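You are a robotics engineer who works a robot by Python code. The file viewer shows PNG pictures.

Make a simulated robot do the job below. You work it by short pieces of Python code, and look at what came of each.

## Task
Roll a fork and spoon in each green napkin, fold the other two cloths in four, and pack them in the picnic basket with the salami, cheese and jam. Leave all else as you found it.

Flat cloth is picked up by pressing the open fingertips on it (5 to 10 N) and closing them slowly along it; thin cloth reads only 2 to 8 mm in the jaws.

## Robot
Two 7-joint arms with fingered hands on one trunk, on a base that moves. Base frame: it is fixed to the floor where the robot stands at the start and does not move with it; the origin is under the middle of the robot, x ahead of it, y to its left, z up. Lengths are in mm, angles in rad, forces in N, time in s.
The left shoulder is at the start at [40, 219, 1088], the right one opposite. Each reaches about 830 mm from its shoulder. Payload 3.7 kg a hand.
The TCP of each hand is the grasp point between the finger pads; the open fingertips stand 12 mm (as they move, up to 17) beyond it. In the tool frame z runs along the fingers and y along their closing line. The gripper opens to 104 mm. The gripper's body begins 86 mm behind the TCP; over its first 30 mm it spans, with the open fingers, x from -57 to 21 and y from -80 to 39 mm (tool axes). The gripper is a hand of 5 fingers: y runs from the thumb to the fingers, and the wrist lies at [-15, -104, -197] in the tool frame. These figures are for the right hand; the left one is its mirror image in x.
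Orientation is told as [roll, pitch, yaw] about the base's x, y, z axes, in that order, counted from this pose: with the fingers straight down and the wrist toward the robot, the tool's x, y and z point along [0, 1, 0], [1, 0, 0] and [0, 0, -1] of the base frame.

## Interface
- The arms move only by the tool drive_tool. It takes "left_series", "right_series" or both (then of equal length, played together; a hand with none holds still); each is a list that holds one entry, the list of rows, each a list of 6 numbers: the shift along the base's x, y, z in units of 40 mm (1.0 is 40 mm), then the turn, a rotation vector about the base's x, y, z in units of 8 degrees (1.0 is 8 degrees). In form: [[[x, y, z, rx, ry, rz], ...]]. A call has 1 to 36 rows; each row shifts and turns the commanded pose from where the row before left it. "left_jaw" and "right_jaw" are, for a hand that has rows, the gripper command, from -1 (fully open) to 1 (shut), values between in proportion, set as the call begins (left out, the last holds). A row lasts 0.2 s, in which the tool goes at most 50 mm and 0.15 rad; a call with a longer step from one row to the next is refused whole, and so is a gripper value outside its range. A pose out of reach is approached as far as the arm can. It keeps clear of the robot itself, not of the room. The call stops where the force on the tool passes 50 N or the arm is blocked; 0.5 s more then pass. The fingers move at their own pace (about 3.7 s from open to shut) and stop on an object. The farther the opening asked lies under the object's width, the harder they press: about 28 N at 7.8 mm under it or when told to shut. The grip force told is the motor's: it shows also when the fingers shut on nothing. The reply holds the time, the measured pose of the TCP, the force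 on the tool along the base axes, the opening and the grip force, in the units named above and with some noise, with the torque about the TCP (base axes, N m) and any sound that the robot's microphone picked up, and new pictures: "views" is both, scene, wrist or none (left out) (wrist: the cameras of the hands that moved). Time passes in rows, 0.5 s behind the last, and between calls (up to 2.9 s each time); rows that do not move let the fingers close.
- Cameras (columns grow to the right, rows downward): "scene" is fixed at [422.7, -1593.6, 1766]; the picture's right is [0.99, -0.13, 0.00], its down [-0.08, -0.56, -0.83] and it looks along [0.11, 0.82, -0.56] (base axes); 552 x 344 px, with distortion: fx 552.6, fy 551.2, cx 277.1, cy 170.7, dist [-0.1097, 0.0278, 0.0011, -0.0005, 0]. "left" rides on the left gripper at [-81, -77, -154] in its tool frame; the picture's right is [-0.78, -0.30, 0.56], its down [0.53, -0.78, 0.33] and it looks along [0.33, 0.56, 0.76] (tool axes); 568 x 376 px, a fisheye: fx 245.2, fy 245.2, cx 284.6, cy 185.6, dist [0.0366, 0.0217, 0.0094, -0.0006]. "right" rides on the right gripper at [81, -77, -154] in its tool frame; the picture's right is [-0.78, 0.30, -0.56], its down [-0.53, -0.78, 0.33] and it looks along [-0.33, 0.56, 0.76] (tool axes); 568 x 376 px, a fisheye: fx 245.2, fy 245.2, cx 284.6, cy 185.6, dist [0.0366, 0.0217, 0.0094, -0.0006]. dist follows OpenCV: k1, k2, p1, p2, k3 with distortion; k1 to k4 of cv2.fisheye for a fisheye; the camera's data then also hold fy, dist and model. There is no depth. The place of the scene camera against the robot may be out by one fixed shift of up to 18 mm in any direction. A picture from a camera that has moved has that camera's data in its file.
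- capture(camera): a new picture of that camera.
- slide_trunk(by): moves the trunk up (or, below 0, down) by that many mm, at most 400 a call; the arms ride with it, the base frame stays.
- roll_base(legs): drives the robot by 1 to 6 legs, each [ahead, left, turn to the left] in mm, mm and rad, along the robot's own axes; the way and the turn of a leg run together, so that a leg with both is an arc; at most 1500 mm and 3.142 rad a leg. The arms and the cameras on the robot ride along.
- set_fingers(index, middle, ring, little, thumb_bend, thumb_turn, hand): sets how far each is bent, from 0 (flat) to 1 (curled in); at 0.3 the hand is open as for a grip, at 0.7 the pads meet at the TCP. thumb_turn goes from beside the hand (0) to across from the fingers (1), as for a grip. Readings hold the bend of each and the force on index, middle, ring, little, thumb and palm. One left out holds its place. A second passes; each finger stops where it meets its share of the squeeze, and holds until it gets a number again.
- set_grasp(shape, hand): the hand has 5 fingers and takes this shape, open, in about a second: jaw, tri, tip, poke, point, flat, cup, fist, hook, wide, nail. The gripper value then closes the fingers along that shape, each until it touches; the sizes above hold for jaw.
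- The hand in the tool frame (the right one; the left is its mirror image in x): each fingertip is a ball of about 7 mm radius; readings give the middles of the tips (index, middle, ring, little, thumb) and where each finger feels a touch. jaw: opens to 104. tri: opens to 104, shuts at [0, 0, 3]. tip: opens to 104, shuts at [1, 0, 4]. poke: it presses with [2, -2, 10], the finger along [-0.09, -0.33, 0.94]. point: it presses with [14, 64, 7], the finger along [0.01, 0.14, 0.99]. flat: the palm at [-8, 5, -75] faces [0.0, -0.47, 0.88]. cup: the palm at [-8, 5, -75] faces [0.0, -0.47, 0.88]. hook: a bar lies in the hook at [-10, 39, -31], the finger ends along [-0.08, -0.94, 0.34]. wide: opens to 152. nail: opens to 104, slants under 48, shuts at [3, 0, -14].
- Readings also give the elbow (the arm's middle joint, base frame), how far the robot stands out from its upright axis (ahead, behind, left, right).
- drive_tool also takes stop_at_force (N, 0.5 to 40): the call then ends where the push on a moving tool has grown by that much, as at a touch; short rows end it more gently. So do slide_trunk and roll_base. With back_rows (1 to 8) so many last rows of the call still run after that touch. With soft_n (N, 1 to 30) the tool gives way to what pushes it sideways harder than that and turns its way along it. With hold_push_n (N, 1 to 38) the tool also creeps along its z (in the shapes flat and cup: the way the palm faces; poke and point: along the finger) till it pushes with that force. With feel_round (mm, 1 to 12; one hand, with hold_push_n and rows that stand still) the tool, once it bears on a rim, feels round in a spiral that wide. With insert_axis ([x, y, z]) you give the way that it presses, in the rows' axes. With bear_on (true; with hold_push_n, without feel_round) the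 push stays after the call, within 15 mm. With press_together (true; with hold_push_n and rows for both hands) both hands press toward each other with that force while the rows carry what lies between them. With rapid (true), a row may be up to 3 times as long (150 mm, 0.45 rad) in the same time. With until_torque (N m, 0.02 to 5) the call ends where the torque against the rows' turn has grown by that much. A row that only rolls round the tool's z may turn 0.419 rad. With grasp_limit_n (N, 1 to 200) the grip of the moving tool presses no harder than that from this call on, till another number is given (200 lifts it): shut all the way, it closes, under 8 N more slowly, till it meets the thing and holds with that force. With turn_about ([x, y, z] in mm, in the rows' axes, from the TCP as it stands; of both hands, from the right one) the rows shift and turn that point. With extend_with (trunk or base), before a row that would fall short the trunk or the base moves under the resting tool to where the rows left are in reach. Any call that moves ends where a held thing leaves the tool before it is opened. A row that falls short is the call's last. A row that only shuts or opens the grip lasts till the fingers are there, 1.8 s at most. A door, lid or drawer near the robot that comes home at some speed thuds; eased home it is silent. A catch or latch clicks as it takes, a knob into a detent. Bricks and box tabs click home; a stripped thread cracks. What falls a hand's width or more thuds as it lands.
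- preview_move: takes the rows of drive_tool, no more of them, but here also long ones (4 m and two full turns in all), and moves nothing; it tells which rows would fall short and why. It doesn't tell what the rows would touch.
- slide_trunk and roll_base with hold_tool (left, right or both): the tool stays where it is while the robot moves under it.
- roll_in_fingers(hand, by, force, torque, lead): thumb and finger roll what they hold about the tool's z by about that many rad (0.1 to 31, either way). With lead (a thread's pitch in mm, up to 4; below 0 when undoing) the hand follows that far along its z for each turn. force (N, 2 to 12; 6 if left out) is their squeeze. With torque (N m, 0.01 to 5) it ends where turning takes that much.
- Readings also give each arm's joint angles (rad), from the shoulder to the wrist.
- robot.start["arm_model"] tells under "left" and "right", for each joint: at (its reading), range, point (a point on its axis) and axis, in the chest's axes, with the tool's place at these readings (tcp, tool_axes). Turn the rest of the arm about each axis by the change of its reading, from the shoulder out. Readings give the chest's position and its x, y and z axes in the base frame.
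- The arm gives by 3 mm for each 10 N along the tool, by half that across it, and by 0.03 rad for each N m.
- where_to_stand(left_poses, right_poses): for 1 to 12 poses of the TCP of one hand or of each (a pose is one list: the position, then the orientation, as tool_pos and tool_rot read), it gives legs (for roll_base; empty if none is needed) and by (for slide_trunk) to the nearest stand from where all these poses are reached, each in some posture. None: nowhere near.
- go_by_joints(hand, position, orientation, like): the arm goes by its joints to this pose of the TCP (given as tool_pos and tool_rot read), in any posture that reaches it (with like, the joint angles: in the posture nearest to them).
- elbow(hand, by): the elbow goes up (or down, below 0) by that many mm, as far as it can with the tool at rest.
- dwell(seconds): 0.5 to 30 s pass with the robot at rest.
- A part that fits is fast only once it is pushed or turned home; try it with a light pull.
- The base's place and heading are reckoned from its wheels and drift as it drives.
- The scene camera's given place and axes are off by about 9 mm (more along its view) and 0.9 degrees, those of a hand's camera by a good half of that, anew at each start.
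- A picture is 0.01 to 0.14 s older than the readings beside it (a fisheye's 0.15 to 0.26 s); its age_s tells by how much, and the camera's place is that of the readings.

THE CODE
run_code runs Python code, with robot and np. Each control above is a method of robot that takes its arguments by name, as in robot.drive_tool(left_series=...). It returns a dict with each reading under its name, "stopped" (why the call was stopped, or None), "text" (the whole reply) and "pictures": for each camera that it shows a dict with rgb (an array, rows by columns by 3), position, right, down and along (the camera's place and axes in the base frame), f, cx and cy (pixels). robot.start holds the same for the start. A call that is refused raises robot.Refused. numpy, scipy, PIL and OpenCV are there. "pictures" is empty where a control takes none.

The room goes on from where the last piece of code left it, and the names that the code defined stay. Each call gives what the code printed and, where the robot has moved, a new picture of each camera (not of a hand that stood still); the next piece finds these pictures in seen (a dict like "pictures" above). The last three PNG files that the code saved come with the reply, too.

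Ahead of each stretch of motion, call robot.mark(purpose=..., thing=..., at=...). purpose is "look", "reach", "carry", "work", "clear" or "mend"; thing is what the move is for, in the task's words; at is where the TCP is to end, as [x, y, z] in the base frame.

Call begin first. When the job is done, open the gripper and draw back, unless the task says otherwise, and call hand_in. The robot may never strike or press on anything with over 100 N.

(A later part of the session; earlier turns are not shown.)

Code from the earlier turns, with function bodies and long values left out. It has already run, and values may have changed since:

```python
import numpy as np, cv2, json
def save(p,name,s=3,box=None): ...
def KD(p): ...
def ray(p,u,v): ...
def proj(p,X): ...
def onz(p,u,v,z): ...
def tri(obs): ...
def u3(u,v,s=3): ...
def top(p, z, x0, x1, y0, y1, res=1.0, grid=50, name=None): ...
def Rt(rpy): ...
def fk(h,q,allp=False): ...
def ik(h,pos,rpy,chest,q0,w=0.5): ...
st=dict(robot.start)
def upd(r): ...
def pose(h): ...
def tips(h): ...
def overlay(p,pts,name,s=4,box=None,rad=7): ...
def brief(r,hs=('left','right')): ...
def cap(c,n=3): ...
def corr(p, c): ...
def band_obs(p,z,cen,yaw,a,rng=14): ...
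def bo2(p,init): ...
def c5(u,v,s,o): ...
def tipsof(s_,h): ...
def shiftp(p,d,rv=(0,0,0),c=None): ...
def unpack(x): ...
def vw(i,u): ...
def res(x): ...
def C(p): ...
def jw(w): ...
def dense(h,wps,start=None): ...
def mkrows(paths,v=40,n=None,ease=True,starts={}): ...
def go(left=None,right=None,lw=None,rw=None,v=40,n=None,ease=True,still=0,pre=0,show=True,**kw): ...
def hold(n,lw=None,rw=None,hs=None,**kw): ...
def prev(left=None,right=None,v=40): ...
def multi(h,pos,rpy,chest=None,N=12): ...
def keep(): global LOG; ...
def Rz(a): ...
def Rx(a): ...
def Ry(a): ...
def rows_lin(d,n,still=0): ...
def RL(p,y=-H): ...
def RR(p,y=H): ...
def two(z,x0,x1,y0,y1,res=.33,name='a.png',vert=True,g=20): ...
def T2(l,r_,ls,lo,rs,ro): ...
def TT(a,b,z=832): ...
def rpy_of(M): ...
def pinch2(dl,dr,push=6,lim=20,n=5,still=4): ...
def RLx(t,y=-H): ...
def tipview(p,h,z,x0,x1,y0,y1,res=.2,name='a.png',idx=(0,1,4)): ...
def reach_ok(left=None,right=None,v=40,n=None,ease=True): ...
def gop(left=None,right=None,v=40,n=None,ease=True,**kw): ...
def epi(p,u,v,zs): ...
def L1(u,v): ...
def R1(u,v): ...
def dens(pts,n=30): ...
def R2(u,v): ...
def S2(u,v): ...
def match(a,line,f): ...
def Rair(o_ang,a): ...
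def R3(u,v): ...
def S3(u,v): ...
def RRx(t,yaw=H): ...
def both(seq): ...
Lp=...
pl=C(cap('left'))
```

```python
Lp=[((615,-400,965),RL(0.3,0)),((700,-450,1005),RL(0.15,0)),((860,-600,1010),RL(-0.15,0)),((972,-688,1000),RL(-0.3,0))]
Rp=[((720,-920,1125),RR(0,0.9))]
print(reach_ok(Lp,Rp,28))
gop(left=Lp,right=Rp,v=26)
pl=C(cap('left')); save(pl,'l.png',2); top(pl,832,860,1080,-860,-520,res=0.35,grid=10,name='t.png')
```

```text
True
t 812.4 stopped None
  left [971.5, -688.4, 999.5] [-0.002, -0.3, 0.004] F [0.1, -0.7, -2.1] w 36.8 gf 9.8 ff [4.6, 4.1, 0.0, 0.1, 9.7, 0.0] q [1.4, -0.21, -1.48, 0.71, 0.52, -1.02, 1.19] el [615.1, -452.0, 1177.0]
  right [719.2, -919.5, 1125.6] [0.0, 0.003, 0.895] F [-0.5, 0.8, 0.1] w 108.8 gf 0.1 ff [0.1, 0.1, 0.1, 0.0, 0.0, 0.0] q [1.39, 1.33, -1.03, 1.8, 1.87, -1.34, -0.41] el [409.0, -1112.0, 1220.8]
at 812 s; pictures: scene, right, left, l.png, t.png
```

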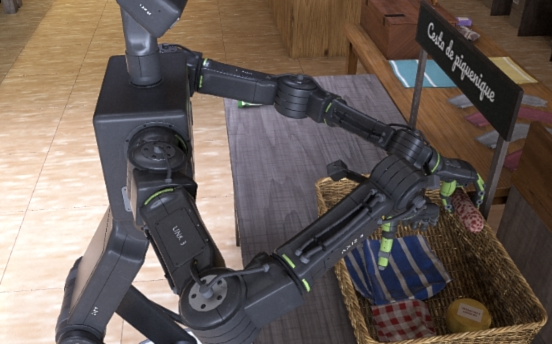

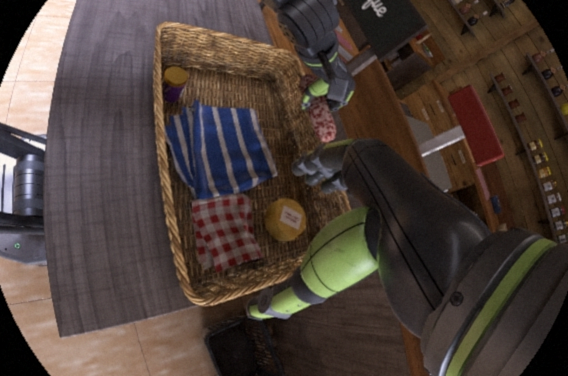

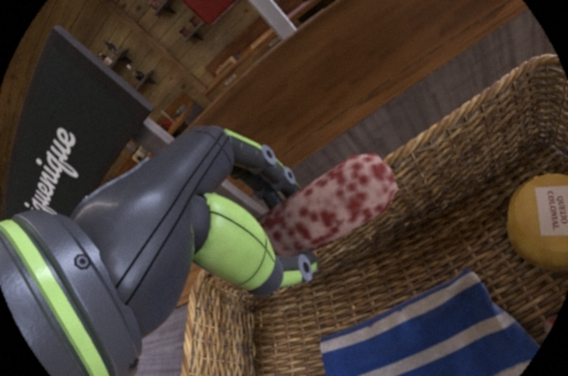

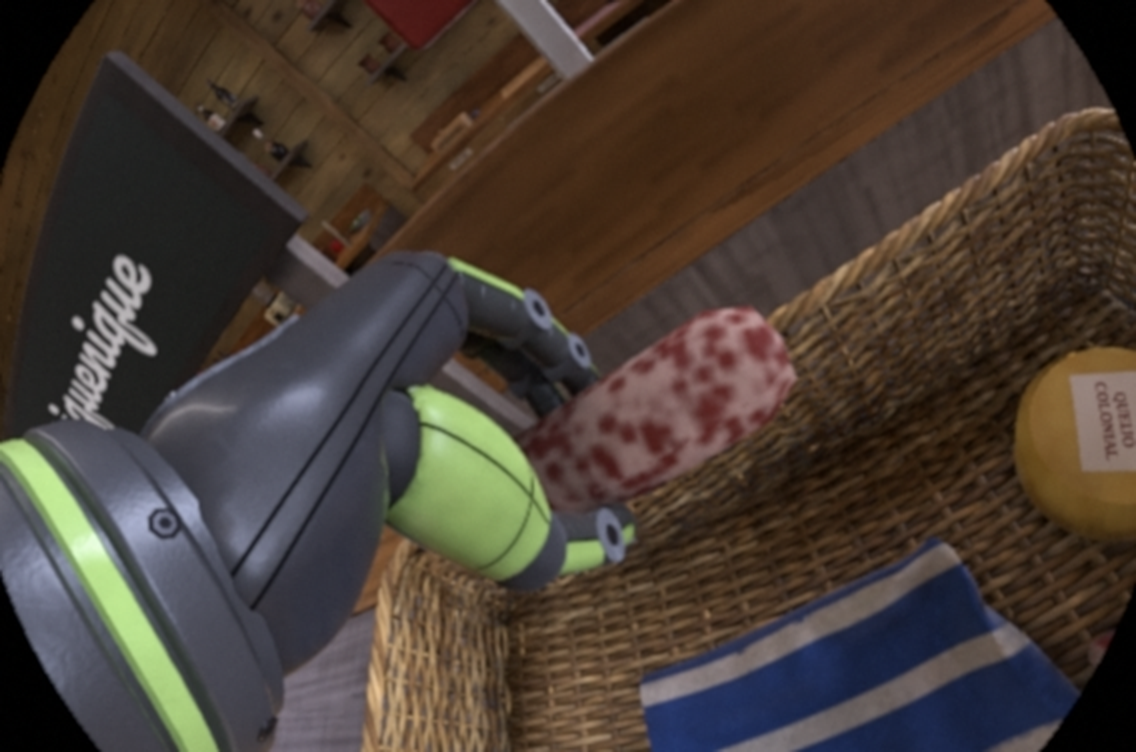

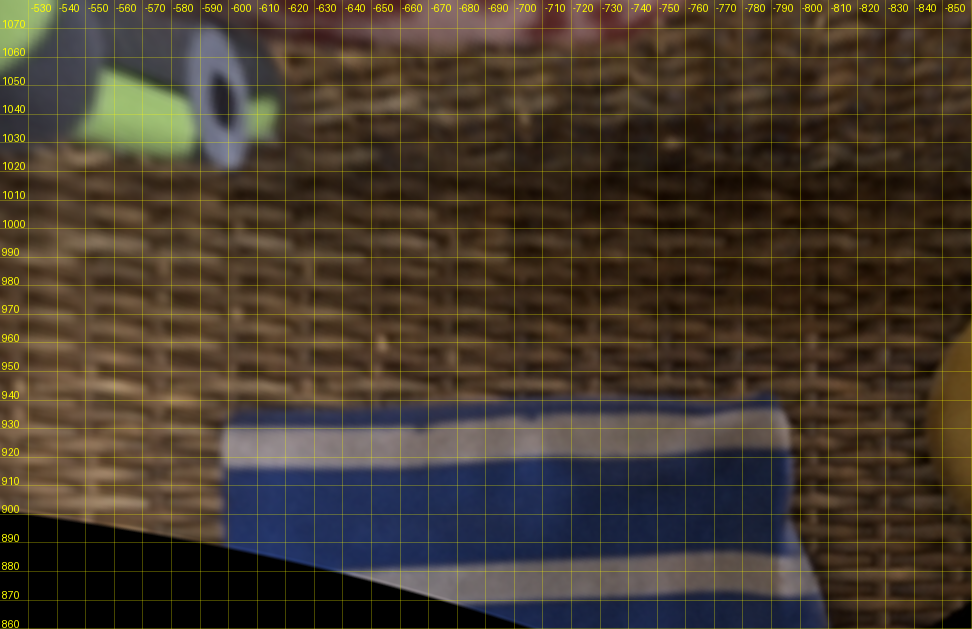

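```python
r=robot.slide_trunk(by=-95); upd(r); brief(r)
print(reach_ok([((976,-688,846),RL(-0.3,0))],None,15))
gop(left=[((976,-688,864),RL(-0.3,0))],v=10)
go(left=[((976,-688,847),RL(-0.3,0))],v=2.5,ease=False,stop_at_force=2.0)
pl=C(cap('left')); save(pl,'l.png',2)
```

```text
t 814.0 stopped None
  left [970.7, -687.6, 905.0] [0.0, -0.3, 0.004] F [0.3, -0.6, -1.9] w 36.8 gf 10.1 ff [4.5, 4.2, 0.0, 0.0, 9.6, 0.0] q [1.41, -0.2, -1.52, 0.71, 0.55, -1.01, 1.2] el [615.1, -452.0, 1085.9]
  right [719.1, -919.1, 1031.8] [0.0, 0.001, 0.895] F [-0.4, 0.5, -0.4] w 108.8 gf 0.0 ff [0.0, 0.0, 0.0, 0.1, 0.0, 0.0] q [1.41, 1.33, -1.05, 1.79, 1.87, -1.34, -0.41] el [408.9, -1111.0, 1128.1]
True
t 815.8 stopped None
  left [976.6, -688.8, 863.4] [-0.002, -0.298, 0.004] F [0.3, -0.5, -2.2] w 36.0 gf 10.3 ff [4.2, 4.4, 0.0, 0.0, 9.4, 0.1] q [1.34, -0.27, -1.53, 0.56, 0.5, -0.9, 1.2] el [605.0, -471.9, 1065.9]
t 817.5 stopped stopped in row 6 (left hand): the force on the tool changed by as much as was asked; the commanded pose now lies on the row's line, as far along as the tool got
  left [976.5, -687.5, 853.5] [0.002, -0.304, -0.002] F [-0.1, -0.8, -0.6] w 37.2 gf 10.1 ff [5.1, 4.7, 0.0, 0.0, 9.9, 0.1] q [1.33, -0.27, -1.54, 0.55, 0.48, -0.88, 1.21] el [603.9, -471.9, 1060.0]
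at 818 s; pictures: scene, right, left, l.png
```

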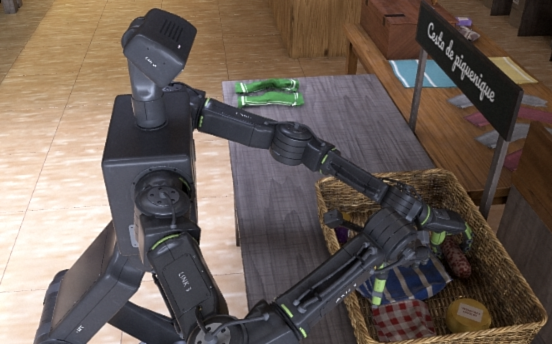

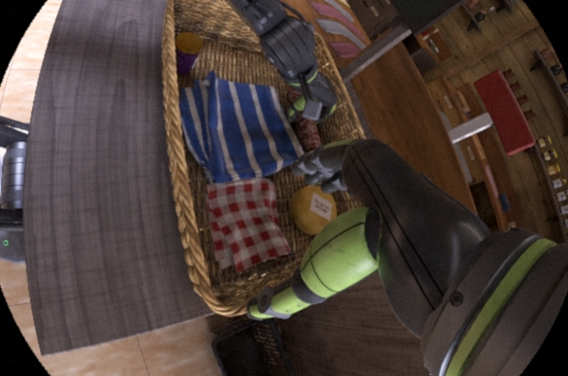

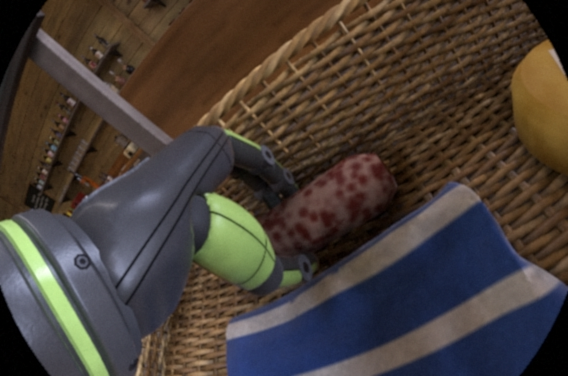

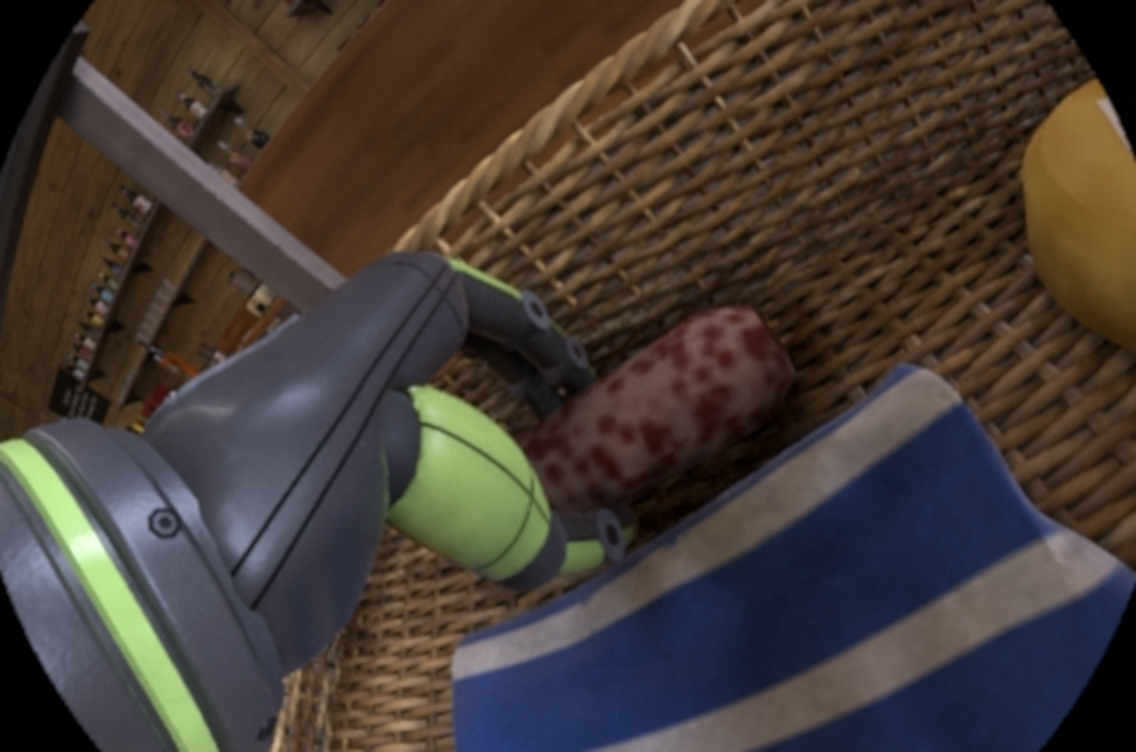

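```python
import inspect
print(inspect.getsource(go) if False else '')
pl=C(cap('left')); pr=C(cap('right')); ps=C(cap('scene',6))
save(pl,'l.png',2); save(pr,'r.png',2); save(ps,'s.png',2)
print(pose('left'), pose('right'))
print({k:v for k,v in st.items() if k not in ('text','pictures')})
```

```text
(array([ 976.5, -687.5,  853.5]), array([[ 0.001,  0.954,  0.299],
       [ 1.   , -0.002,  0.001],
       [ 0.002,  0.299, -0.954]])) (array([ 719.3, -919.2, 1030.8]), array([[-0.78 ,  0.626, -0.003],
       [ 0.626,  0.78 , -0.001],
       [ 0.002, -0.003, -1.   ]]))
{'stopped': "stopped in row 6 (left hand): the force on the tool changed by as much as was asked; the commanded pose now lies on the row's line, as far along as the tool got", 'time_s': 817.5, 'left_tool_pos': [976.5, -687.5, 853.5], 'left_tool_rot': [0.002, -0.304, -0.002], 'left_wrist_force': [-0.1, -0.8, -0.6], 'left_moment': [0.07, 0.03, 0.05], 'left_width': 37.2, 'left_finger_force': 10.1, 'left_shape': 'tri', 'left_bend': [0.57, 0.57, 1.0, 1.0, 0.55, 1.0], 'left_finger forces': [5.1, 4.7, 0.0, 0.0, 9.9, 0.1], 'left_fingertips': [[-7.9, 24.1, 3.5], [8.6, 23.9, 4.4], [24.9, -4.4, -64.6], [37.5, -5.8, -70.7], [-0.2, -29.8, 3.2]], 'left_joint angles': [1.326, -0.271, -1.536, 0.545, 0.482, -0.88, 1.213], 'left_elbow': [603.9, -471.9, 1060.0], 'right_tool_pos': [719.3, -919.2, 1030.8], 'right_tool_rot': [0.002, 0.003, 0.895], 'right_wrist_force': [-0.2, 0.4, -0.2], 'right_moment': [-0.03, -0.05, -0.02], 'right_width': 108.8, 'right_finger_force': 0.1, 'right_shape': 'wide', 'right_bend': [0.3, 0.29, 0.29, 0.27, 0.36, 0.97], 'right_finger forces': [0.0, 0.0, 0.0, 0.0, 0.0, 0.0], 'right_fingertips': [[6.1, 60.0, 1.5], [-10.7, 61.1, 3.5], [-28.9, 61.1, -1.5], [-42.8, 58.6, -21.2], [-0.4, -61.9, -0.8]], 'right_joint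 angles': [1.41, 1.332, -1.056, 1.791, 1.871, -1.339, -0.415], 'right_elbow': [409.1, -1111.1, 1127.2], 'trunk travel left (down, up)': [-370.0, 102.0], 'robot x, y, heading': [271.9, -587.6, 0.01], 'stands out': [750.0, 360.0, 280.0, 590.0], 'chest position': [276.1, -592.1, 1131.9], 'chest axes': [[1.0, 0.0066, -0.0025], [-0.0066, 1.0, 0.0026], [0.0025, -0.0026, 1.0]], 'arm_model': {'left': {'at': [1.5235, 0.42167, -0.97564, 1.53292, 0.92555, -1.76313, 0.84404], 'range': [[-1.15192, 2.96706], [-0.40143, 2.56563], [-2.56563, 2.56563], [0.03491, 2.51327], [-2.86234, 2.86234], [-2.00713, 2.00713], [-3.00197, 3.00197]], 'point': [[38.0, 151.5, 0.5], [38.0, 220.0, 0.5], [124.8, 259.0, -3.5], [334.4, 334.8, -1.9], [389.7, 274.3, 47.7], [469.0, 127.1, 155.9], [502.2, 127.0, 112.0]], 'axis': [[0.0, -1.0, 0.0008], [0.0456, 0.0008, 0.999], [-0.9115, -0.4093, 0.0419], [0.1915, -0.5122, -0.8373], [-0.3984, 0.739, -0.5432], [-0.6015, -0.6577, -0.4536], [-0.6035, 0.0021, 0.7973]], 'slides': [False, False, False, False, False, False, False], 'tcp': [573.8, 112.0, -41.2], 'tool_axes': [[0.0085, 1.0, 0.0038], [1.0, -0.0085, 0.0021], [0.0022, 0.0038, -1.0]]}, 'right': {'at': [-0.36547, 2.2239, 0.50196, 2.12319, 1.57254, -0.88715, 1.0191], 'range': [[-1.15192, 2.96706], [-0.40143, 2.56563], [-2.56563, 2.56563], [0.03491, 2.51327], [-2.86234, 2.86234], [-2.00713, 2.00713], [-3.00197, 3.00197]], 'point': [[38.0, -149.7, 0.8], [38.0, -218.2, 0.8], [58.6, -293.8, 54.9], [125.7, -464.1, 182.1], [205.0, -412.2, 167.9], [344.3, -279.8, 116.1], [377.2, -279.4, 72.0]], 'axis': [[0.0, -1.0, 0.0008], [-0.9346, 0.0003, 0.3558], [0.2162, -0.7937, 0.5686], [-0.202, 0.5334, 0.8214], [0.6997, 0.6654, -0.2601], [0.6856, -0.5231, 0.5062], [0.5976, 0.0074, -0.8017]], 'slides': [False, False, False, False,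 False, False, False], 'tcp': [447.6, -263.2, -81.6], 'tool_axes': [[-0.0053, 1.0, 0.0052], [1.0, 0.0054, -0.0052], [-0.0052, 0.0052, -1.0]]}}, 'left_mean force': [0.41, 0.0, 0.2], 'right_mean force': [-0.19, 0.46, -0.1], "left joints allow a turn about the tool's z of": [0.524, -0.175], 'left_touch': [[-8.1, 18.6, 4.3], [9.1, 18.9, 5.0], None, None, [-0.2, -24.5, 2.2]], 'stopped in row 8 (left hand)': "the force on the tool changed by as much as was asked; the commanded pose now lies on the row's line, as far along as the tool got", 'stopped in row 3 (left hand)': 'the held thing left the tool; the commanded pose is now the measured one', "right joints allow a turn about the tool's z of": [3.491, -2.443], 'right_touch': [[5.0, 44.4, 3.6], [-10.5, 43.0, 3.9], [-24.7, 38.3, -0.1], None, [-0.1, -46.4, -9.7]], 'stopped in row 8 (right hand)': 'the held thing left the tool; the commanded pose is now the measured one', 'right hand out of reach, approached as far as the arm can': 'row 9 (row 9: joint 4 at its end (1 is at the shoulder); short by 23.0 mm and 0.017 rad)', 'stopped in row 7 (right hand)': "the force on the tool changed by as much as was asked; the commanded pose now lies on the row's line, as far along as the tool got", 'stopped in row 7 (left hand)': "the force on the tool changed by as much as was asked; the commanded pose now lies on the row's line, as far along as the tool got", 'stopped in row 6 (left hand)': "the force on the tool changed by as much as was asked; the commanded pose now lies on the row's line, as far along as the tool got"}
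at 818 s; pictures: l.png, r.png, s.png
```

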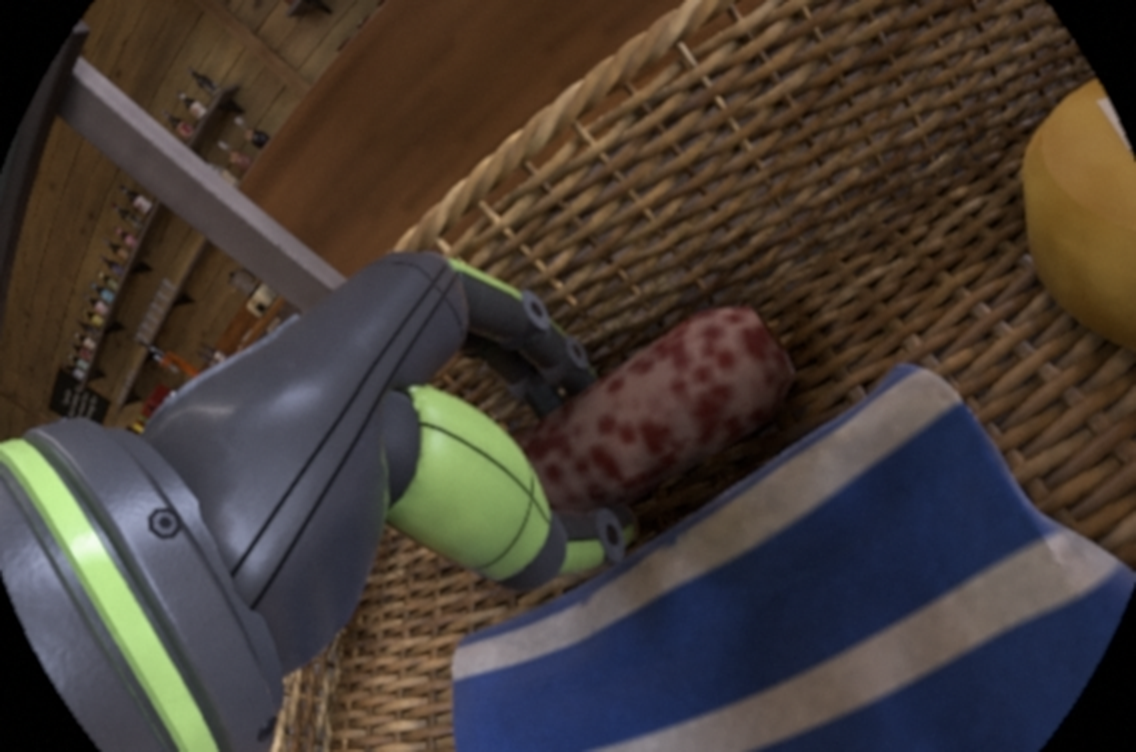

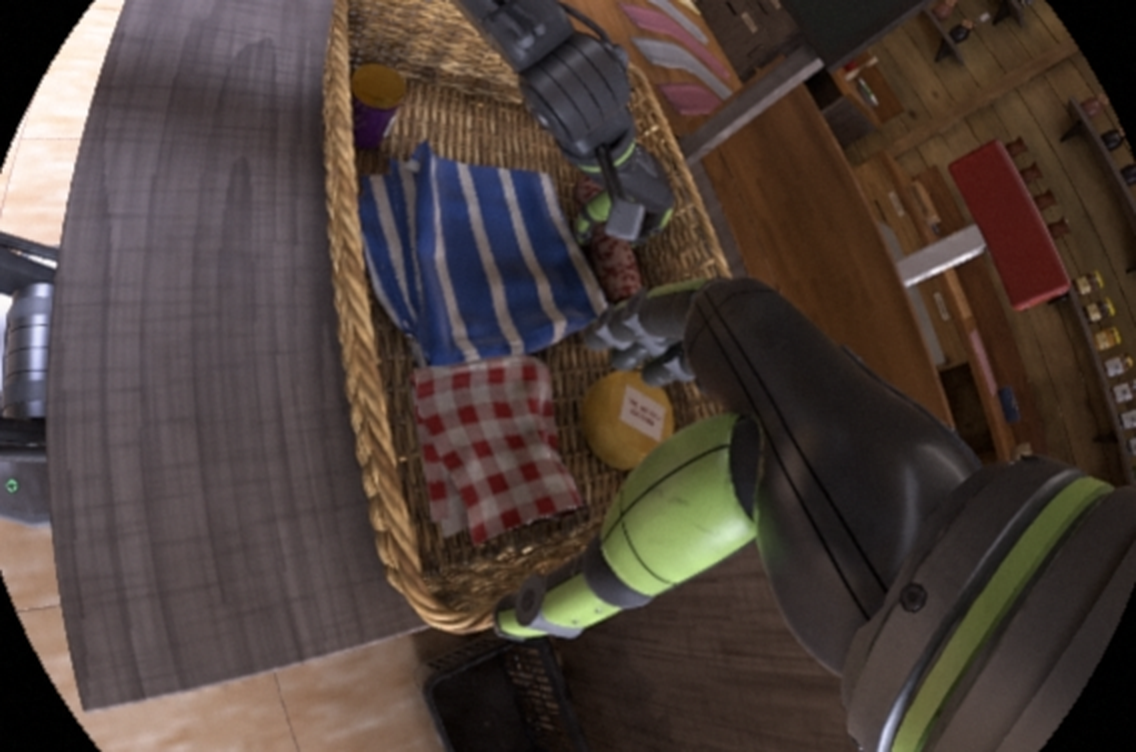

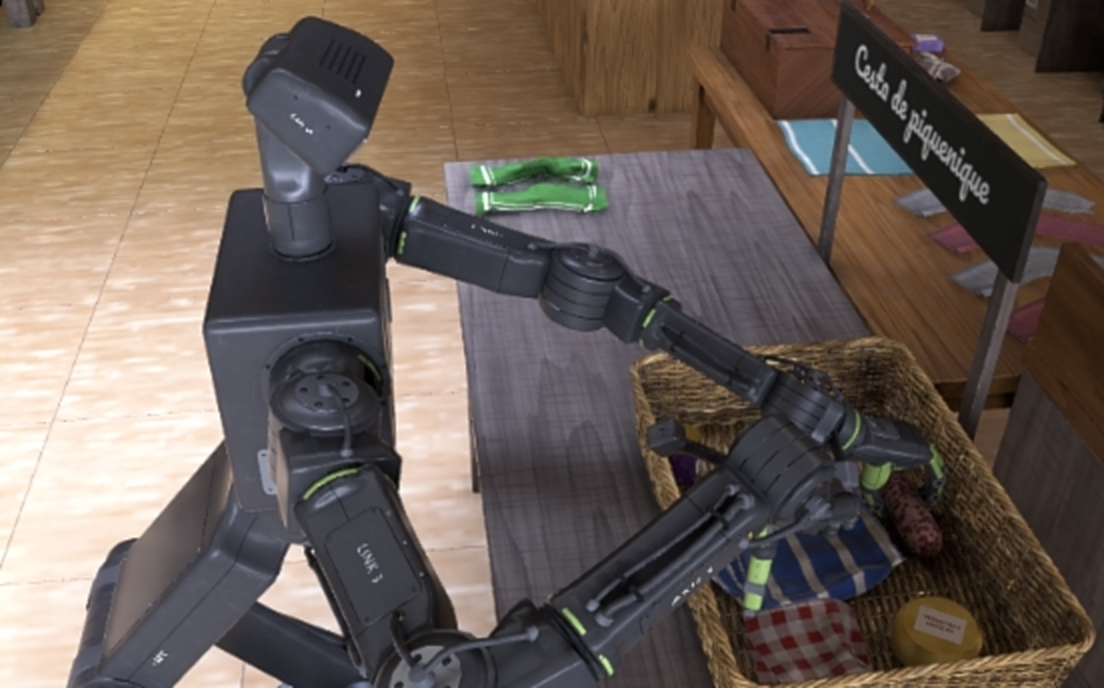

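```python
robot.mark(purpose='clear', thing='salami', at=[900,-600,1030])
r=go(left=[([976.5,-687.5,852.5],None)], n=1) if False else None
r=hold(5,lw=53,hs=['left']); brief(r)
pl=C(cap('left')); save(pl,'l.png',2)
import inspect
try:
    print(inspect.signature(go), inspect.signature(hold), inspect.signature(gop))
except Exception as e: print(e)
```

```text
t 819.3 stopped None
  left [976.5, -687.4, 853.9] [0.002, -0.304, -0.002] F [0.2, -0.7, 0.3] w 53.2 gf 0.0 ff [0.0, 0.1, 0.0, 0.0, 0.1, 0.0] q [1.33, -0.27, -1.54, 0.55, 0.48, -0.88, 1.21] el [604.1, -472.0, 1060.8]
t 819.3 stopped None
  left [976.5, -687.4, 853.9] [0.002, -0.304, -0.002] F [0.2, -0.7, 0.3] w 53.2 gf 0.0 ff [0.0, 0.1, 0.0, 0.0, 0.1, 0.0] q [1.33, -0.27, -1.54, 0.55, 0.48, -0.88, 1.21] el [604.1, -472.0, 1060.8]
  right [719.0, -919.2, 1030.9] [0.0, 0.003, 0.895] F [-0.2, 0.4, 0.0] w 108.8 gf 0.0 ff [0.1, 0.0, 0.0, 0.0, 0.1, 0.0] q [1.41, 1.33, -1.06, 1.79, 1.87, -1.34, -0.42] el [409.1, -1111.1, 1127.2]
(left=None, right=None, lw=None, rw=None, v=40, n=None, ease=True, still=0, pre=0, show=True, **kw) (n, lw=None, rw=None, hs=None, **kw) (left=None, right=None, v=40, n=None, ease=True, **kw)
at 819 s; pictures: scene, left, l.png
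```

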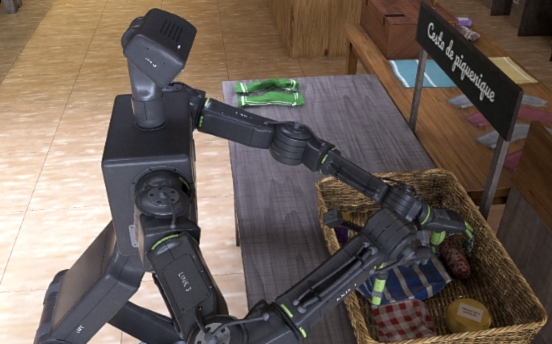

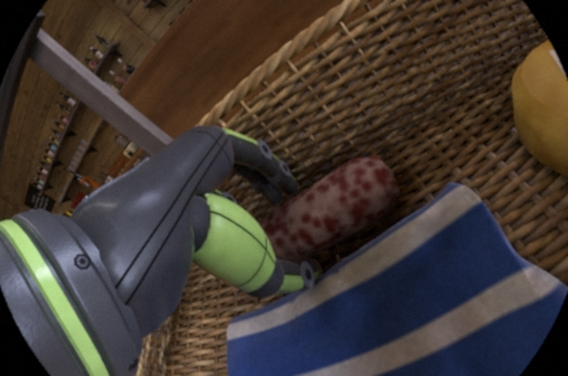

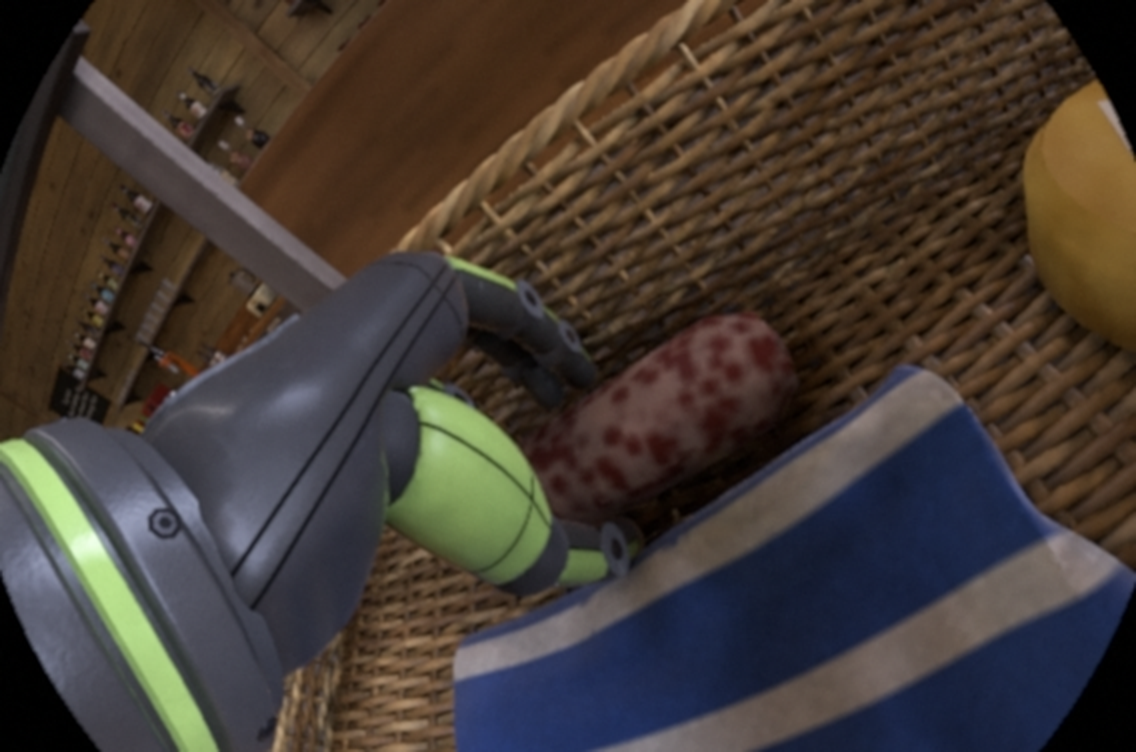

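```python
import inspect
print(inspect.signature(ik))
print(RL(0), RR(0), RLx(0.3), RRx(0.3))
ch=np.array(st['chest position']); b=np.array(st['robot x, y, heading'])
def chest_at(bx,by,dz=0): return np.array([bx+4,by-4,ch[2]+dz])
try:
    print(ik('left',[640,297,835],RL(0),chest_at(272,100),None))
except Exception as e: print('E',e)
```

```text
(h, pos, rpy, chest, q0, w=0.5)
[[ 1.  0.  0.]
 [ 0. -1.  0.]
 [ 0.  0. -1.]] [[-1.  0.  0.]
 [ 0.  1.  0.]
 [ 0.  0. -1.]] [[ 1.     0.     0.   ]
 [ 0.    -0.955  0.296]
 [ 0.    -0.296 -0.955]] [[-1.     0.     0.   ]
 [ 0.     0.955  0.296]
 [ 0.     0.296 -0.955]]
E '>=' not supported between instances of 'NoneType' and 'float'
at 819 s; pictures: none, as the robot has not moved
```

```python
qL=st['left_joint angles']; qR=st['right_joint angles']
def tryik(h,p,R,c,q0):
    try:
        o=ik(h,p,R,c,q0); 
        return [np.round(x,2) if hasattr(x,'__len__') else round(float(x),2) for x in o]
    except Exception as e: return repr(e)
for bx,by in [(272,60),(272,110),(260,160)]:
    c=chest_at(bx,by)
    print(bx,by)
    print(' L',tryik('left',[640,297,835],RL(0),c,[1.3,0.8,-1.0,1.6,1.0,-1.3,0.]))
    print(' R',tryik('right',[640,175,835],RR(0),c,qR))
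    print(' Rup',tryik('right',[640,175,1000],RR(0),c,qR))
for bx,by in [(272,-588),(290,-640),(300,-600)]:
    c=chest_at(bx,by)
    print(bx,by)
    print(' L',tryik('left',[880,-590,851],RLx(0.3),c,[1.3,0.3,-1.0,1.0,1.0,-1.3,0.]))
    print(' R',tryik('right',[880,-535,851],RRx(0.3),c,qR))
    print(' R0',tryik('right',[880,-535,851],RRx(0.0),c,qR))
```

```text
272 60
 L ValueError('Non-positive determinant (left-handed or null coordinate frame) in rotation matrix 0: [[ 0.628  0.84   0.876]\n [-0.058 -0.542  0.374]\n [-0.776  0.024  0.305]].')
 R ValueError('Non-positive determinant (left-handed or null coordinate frame) in rotation matrix 1: [[-0.776 -0.42  -0.95 ]\n [ 0.631  0.346 -0.312]\n [-0.005  0.839  0.   ]].')
 Rup ValueError('Non-positive determinant (left-handed or null coordinate frame) in rotation matrix 1: [[-0.776 -0.42  -0.95 ]\n [ 0.631  0.346 -0.312]\n [-0.005  0.839  0.   ]].')
272 110
 L ValueError('Non-positive determinant (left-handed or null coordinate frame) in rotation matrix 0: [[ 0.628  0.84   0.876]\n [-0.058 -0.542  0.374]\n [-0.776  0.024  0.305]].')
 R ValueError('Non-positive determinant (left-handed or null coordinate frame) in rotation matrix 1: [[-0.776 -0.42  -0.95 ]\n [ 0.631  0.346 -0.312]\n [-0.005  0.839  0.   ]].')
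 Rup ValueError('Non-positive determinant (left-handed or null coordinate frame) in rotation matrix 1: [[-0.776 -0.42  -0.95 ]\n [ 0.631  0.346 -0.312]\n [-0.005  0.839  0.   ]].')
260 160
 L ValueError('Non-positive determinant (left-handed or null coordinate frame) in rotation matrix 0: [[ 0.628  0.84   0.876]\n [-0.058 -0.542  0.374]\n [-0.776  0.024  0.305]].')
 R ValueError('Non-positive determinant (left-handed or null coordinate frame) in rotation matrix 1: [[-0.776 -0.42  -0.95 ]\n [ 0.631  0.346 -0.312]\n [-0.005  0.839  0.   ]].')
 Rup ValueError('Non-positive determinant (left-handed or null coordinate frame) in rotation matrix 1: [[-0.776 -0.42  -0.95 ]\n [ 0.631  0.346 -0.312]\n [-0.005  0.839  0.   ]].')
272 -588
 L ValueError('Non-positive determinant (left-handed or null coordinate frame) in rotation matrix 0: [[ 0.403  0.667  0.914]\n [-0.165 -0.732  0.406]\n [-0.9   -0.141 -0.012]].')
 R ValueError('Non-positive determinant (left-handed or null coordinate frame) in rotation matrix 1: [[-0.776 -0.324 -0.922]\n [ 0.631  0.484 -0.256]\n [-0.005  0.813  0.291]].')
 R0 ValueError('Non-positive determinant (left-handed or null coordinate frame) in rotation matrix 1: [[-0.776 -0.42  -0.95 ]\n [ 0.631  0.346 -0.312]\n [-0.005  0.839  0.   ]].')
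290 -640
 L ValueError('Non-positive determinant (left-handed or null coordinate frame) in rotation matrix 0: [[ 0.403  0.667  0.914]\n [-0.165 -0.732  0.406]\n [-0.9   -0.141 -0.012]].')
 R ValueError('Non-positive determinant (left-handed or null coordinate frame) in rotation matrix 1: [[-0.776 -0.324 -0.922]\n [ 0.631  0.484 -0.256]\n [-0.005  0.813  0.291]].')
 R0 ValueError('Non-positive determinant (left-handed or null coordinate frame) in rotation matrix 1: [[-0.776 -0.42  -0.95 ]\n [ 0.631  0.346 -0.312]\n [-0.005  0.839  0.   ]].')
300 -600
 L ValueError('Non-positive determinant (left-handed or null coordinate frame) in rotation matrix 0: [[ 0.403  0.667  0.914]\n [-0.165 -0.732  0.406]\n [-0.9   -0.141 -0.012]].')
 R ValueError('Non-positive determinant (left-handed or null coordinate frame) in rotation matrix 1: [[-0.776 -0.324 -0.922]\n [ 0.631  0.484 -0.256]\n [-0.005  0.813  0.291]].')
 R0 ValueError('Non-positive determinant (left-handed or null coordinate frame) in rotation matrix 1: [[-0.776 -0.42  -0.95 ]\n [ 0.631  0.346 -0.312]\n [-0.005  0.839  0.   ]].')
at 819 s; pictures: none, as the robot has not moved
```

```python
from scipy.spatial.transform import Rotation as Rot_
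R00=np.array([[0,1,0],[1,0,0],[0,0,-1.]]).T
def m2rpy(M): return Rot_.from_matrix(np.array(M)@R00.T).as_euler('xyz')
print(m2rpy(pose('left')[1]), st['left_tool_rot'])
for bx,by in [(272,60),(272,110),(260,160)]:
    c=chest_at(bx,by)
    print(bx,by)
    print(' L',tryik('left',[640,297,835],m2rpy(RL(0)),c,[1.3,0.8,-1.0,1.6,1.0,-1.3,0.]))
    print(' R',tryik('right',[640,175,835],m2rpy(RR(0)),c,qR))
    print(' Rup',tryik('right',[640,175,1000],m2rpy(RR(0)),c,qR))
for bx,by in [(272,-588),(290,-640),(300,-600)]:
    c=chest_at(bx,by)
    print(bx,by)
    print(' L',tryik('left',[880,-590,851],m2rpy(RLx(0.3)),c,[1.3,0.3,-1.0,1.0,1.0,-1.3,0.]))
    print(' R',tryik('right',[880,-535,851],m2rpy(RRx(0.3)),c,qR))
    print(' R0',tryik('right',[880,-535,851],m2rpy(RRx(0.0)),c,qR))
```

```text
[ 0.002 -0.304 -0.002] [0.002, -0.304, -0.002]
272 60
 L [array([ 0.78,  1.21, -0.96,  1.95,  1.82, -1.16, -1.03]), 0.0, array([ 412.71,  566.37, 1048.79])]
 R [array([ 1.15,  0.23, -1.42,  1.74,  1.26, -1.04, -0.14]), 0.0, array([ 601.03, -216.77, 1007.45])]
 Rup [array([ 1.51,  0.22, -1.3 ,  1.77,  1.59, -1.19, -0.03]), 0.0, array([ 627.84, -211.49, 1121.14])]
272 110
 L [array([ 0.81,  1.09, -0.99,  2.  ,  1.7 , -1.15, -0.86]), 0.0, array([ 438.45,  599.63, 1029.01])]
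 R [array([ 1.13,  0.39, -1.39,  1.85,  1.3 , -1.05, -0.19]), 0.0, array([ 587.88, -213.98, 1007.5 ])]
 Rup [array([ 1.49,  0.37, -1.27,  1.88,  1.63, -1.21, -0.07]), 0.0, array([ 616.42, -208.78, 1116.21])]
260 160
 L [array([ 0.86,  0.94, -1.02,  1.98,  1.59, -1.17, -0.72]), 0.0, array([ 461.74,  621.1 , 1008.06])]
 R [array([ 1.12,  0.53, -1.37,  1.89,  1.38, -1.04, -0.31]), 0.0, array([ 559.42, -206.25, 1014.25])]
 Rup [array([ 1.47,  0.51, -1.24,  1.92,  1.7 , -1.23, -0.18]), 0.0, array([ 586.87, -201.75, 1111.88])]
272 -588
 L [array([ 1.39, -0.2 , -0.92,  0.25,  1.18, -1.42, -1.2 ]), 0.03, array([ 618.97, -450.14, 1088.49])]
 R [array([ 1.26, -0.02, -1.06,  0.41,  1.92, -1.21, -1.42]), 0.02, array([ 618.89, -784.98, 1046.35])]
 R0 [array([ 1.39, -0.21, -1.19,  0.17,  1.76, -1.27, -1.33]), 0.17, array([ 617.26, -726.87, 1086.4 ])]
290 -640
 L [array([ 1.26,  0.1 , -1.01,  0.78,  1.27, -1.51, -1.01]), 0.0, array([ 637.49, -409.75, 1045.67])]
 R [array([ 1.24, -0.07, -1.1 ,  0.5 ,  1.89, -1.12, -1.31]), 0.01, array([ 633.09, -821.8 , 1039.07])]
 R0 [array([ 1.39, -0.29, -1.21,  0.18,  1.75, -1.22, -1.25]), 0.14, array([ 626.78, -752.78, 1085.89])]
300 -600
 L [array([ 1.26,  0.03, -1.03,  0.77,  1.25, -1.49, -0.95]), 0.0, array([ 647.71, -392.25, 1045.67])]
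 R [array([ 1.19,  0.1 , -1.12,  0.76,  1.88, -1.11, -1.22]), 0.01, array([ 639.85, -837.27, 1022.67])]
 R0 [array([ 1.32, -0.  , -1.27,  0.68,  1.73, -1.19, -1.03]), 0.01, array([ 650.74, -801.6 , 1059.85])]
at 819 s; pictures: none, as the robot has not moved
```

```python
robot.mark(purpose='clear', thing='salami', at=[660,-400,1020])
L=[([968,-687.5,895],None),([925,-670,985],RL(-0.25,-0.15)),([800,-560,1025],RL(-0.1,-0.8)),([650,-390,1020],RL(0))]
Rr=[([715,-915,1031],None),([700,-890,1031],RR(0,1.0)),([675,-820,1031],RR(0,1.3)),([640,-680,1030],RR(0))]
print(reach_ok(L,Rr,40))
for x in (330,360,390,420,473):
    print(x,[np.round(np.array(proj(ps,[x,y,z]))*2).tolist() for y,z in((-750,830),(-750,1200))])
```

```text
True
330 [[[368.0, 606.0]], [[330.0, 331.0]]]
360 [[[395.0, 604.0]], [[363.0, 328.0]]]
390 [[[422.0, 601.0]], [[396.0, 326.0]]]
420 [[[449.0, 599.0]], [[429.0, 323.0]]]
473 [[[496.0, 594.0]], [[486.0, 319.0]]]
at 819 s; pictures: scene
```

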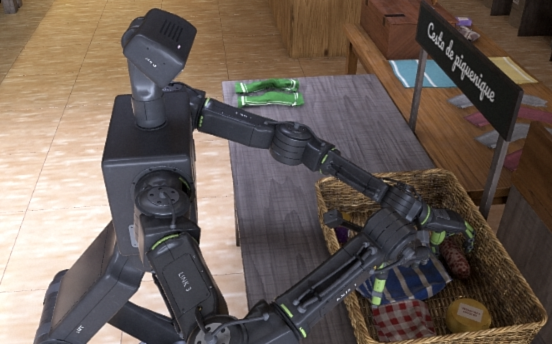

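```python
r=gop(left=L,right=Rr,v=38)
pl=C(cap('left')); pr=C(cap('right')); ps=C(cap('scene',6))
save(pl,'l.png',2); save(pr,'r.png',2)
top(pr,835,660,1060,-1000,-440,res=0.6,grid=50,name='t.png')
```

```text
t 824.3 stopped None
  left [650.4, -390.1, 1019.5] [-0.002, -0.005, -1.569] F [0.5, -0.1, 0.1] w 53.2 gf 0.0 ff [0.0, 0.0, 0.0, 0.0, 0.0, 0.1] q [1.38, 1.1, -1.05, 1.97, 2.05, -1.42, -0.68] el [466.9, -93.1, 1115.0]
  right [640.2, -680.6, 1030.7] [0.004, 0.001, 1.569] F [-0.4, 0.4, -0.1] w 108.8 gf 0.1 ff [0.1, 0.0, 0.0, 0.1, 0.1, 0.0] q [1.46, 0.84, -1.09, 2.05, 1.9, -1.35, -0.34] el [539.9, -1031.9, 1117.9]
at 824 s; pictures: scene, right, left, l.png, r.png, t.png
```

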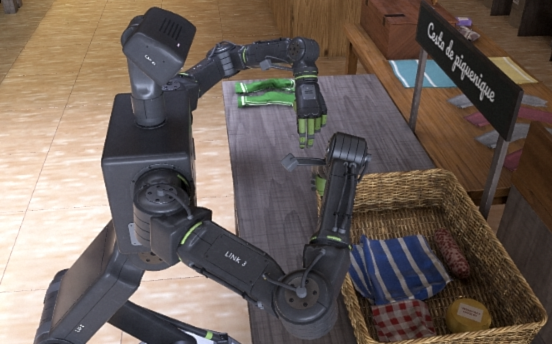

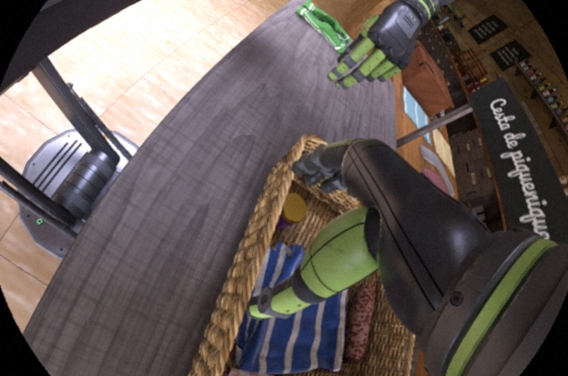

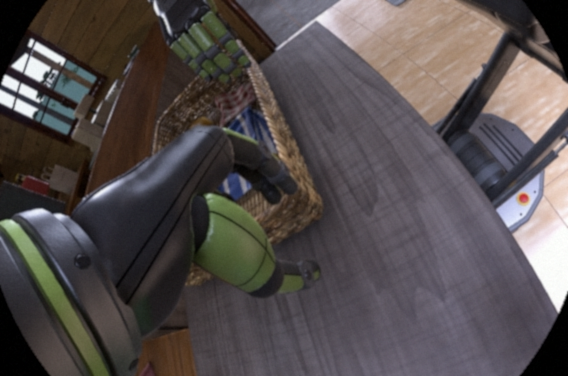

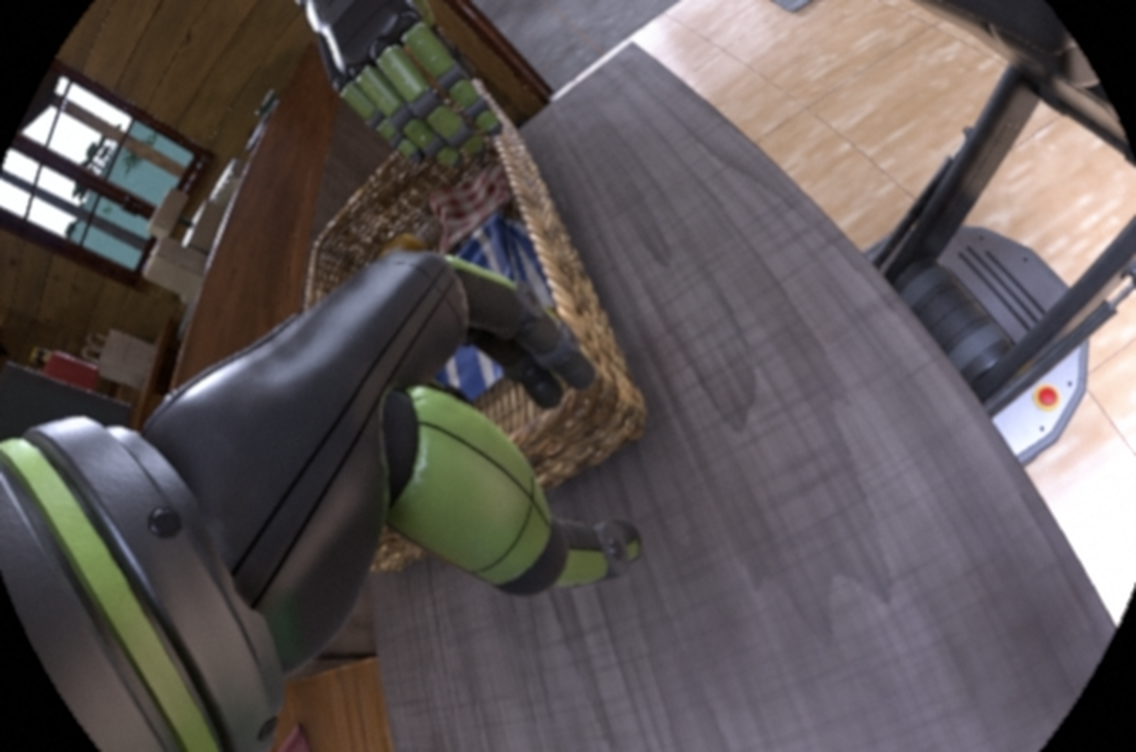

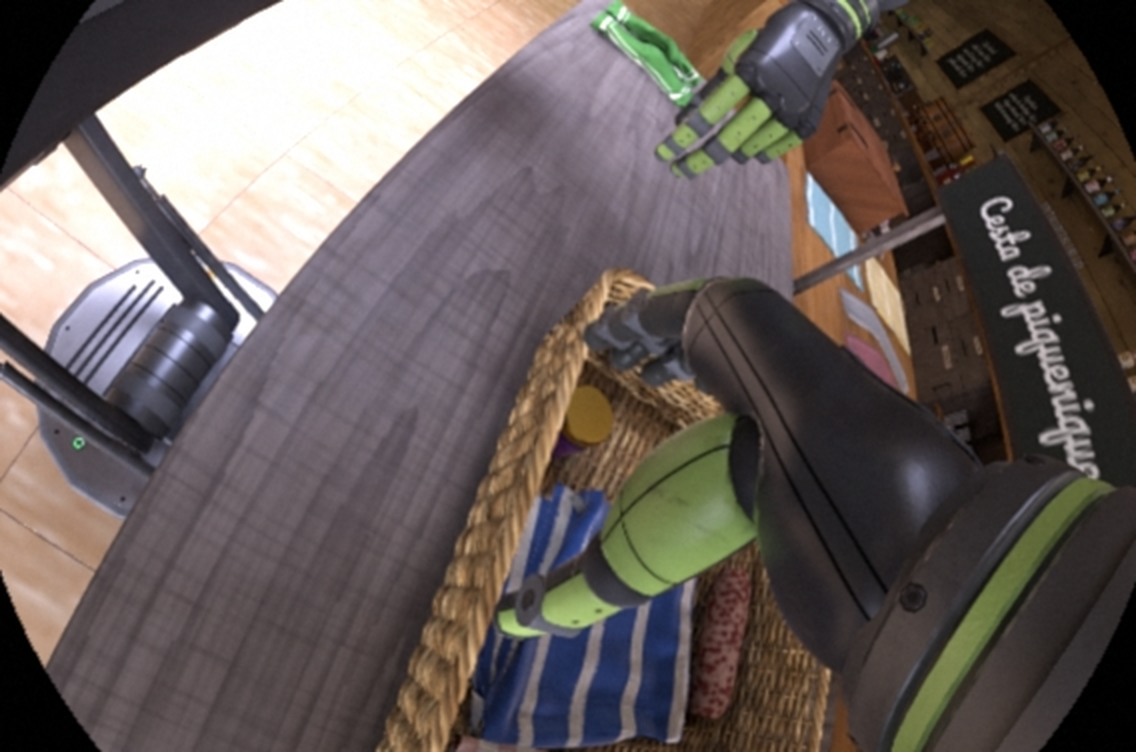

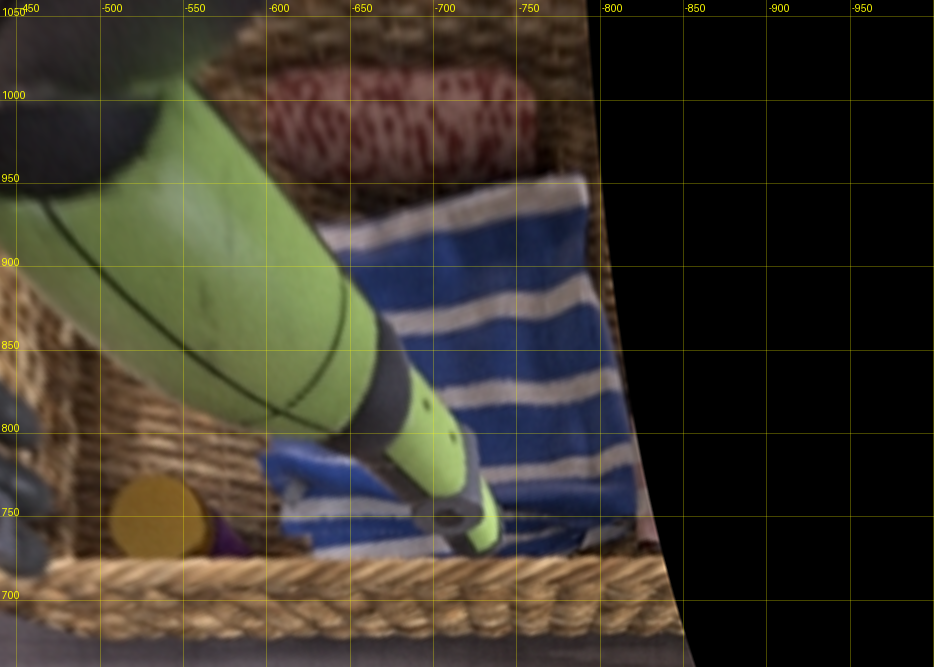

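```python
save(ps,'s.png',5,(320,160,552,344))
top(ps,845,660,1060,-1000,-440,res=0.6,grid=50,name='t.png')
```

```text
at 824 s; pictures: s.png, t.png
```

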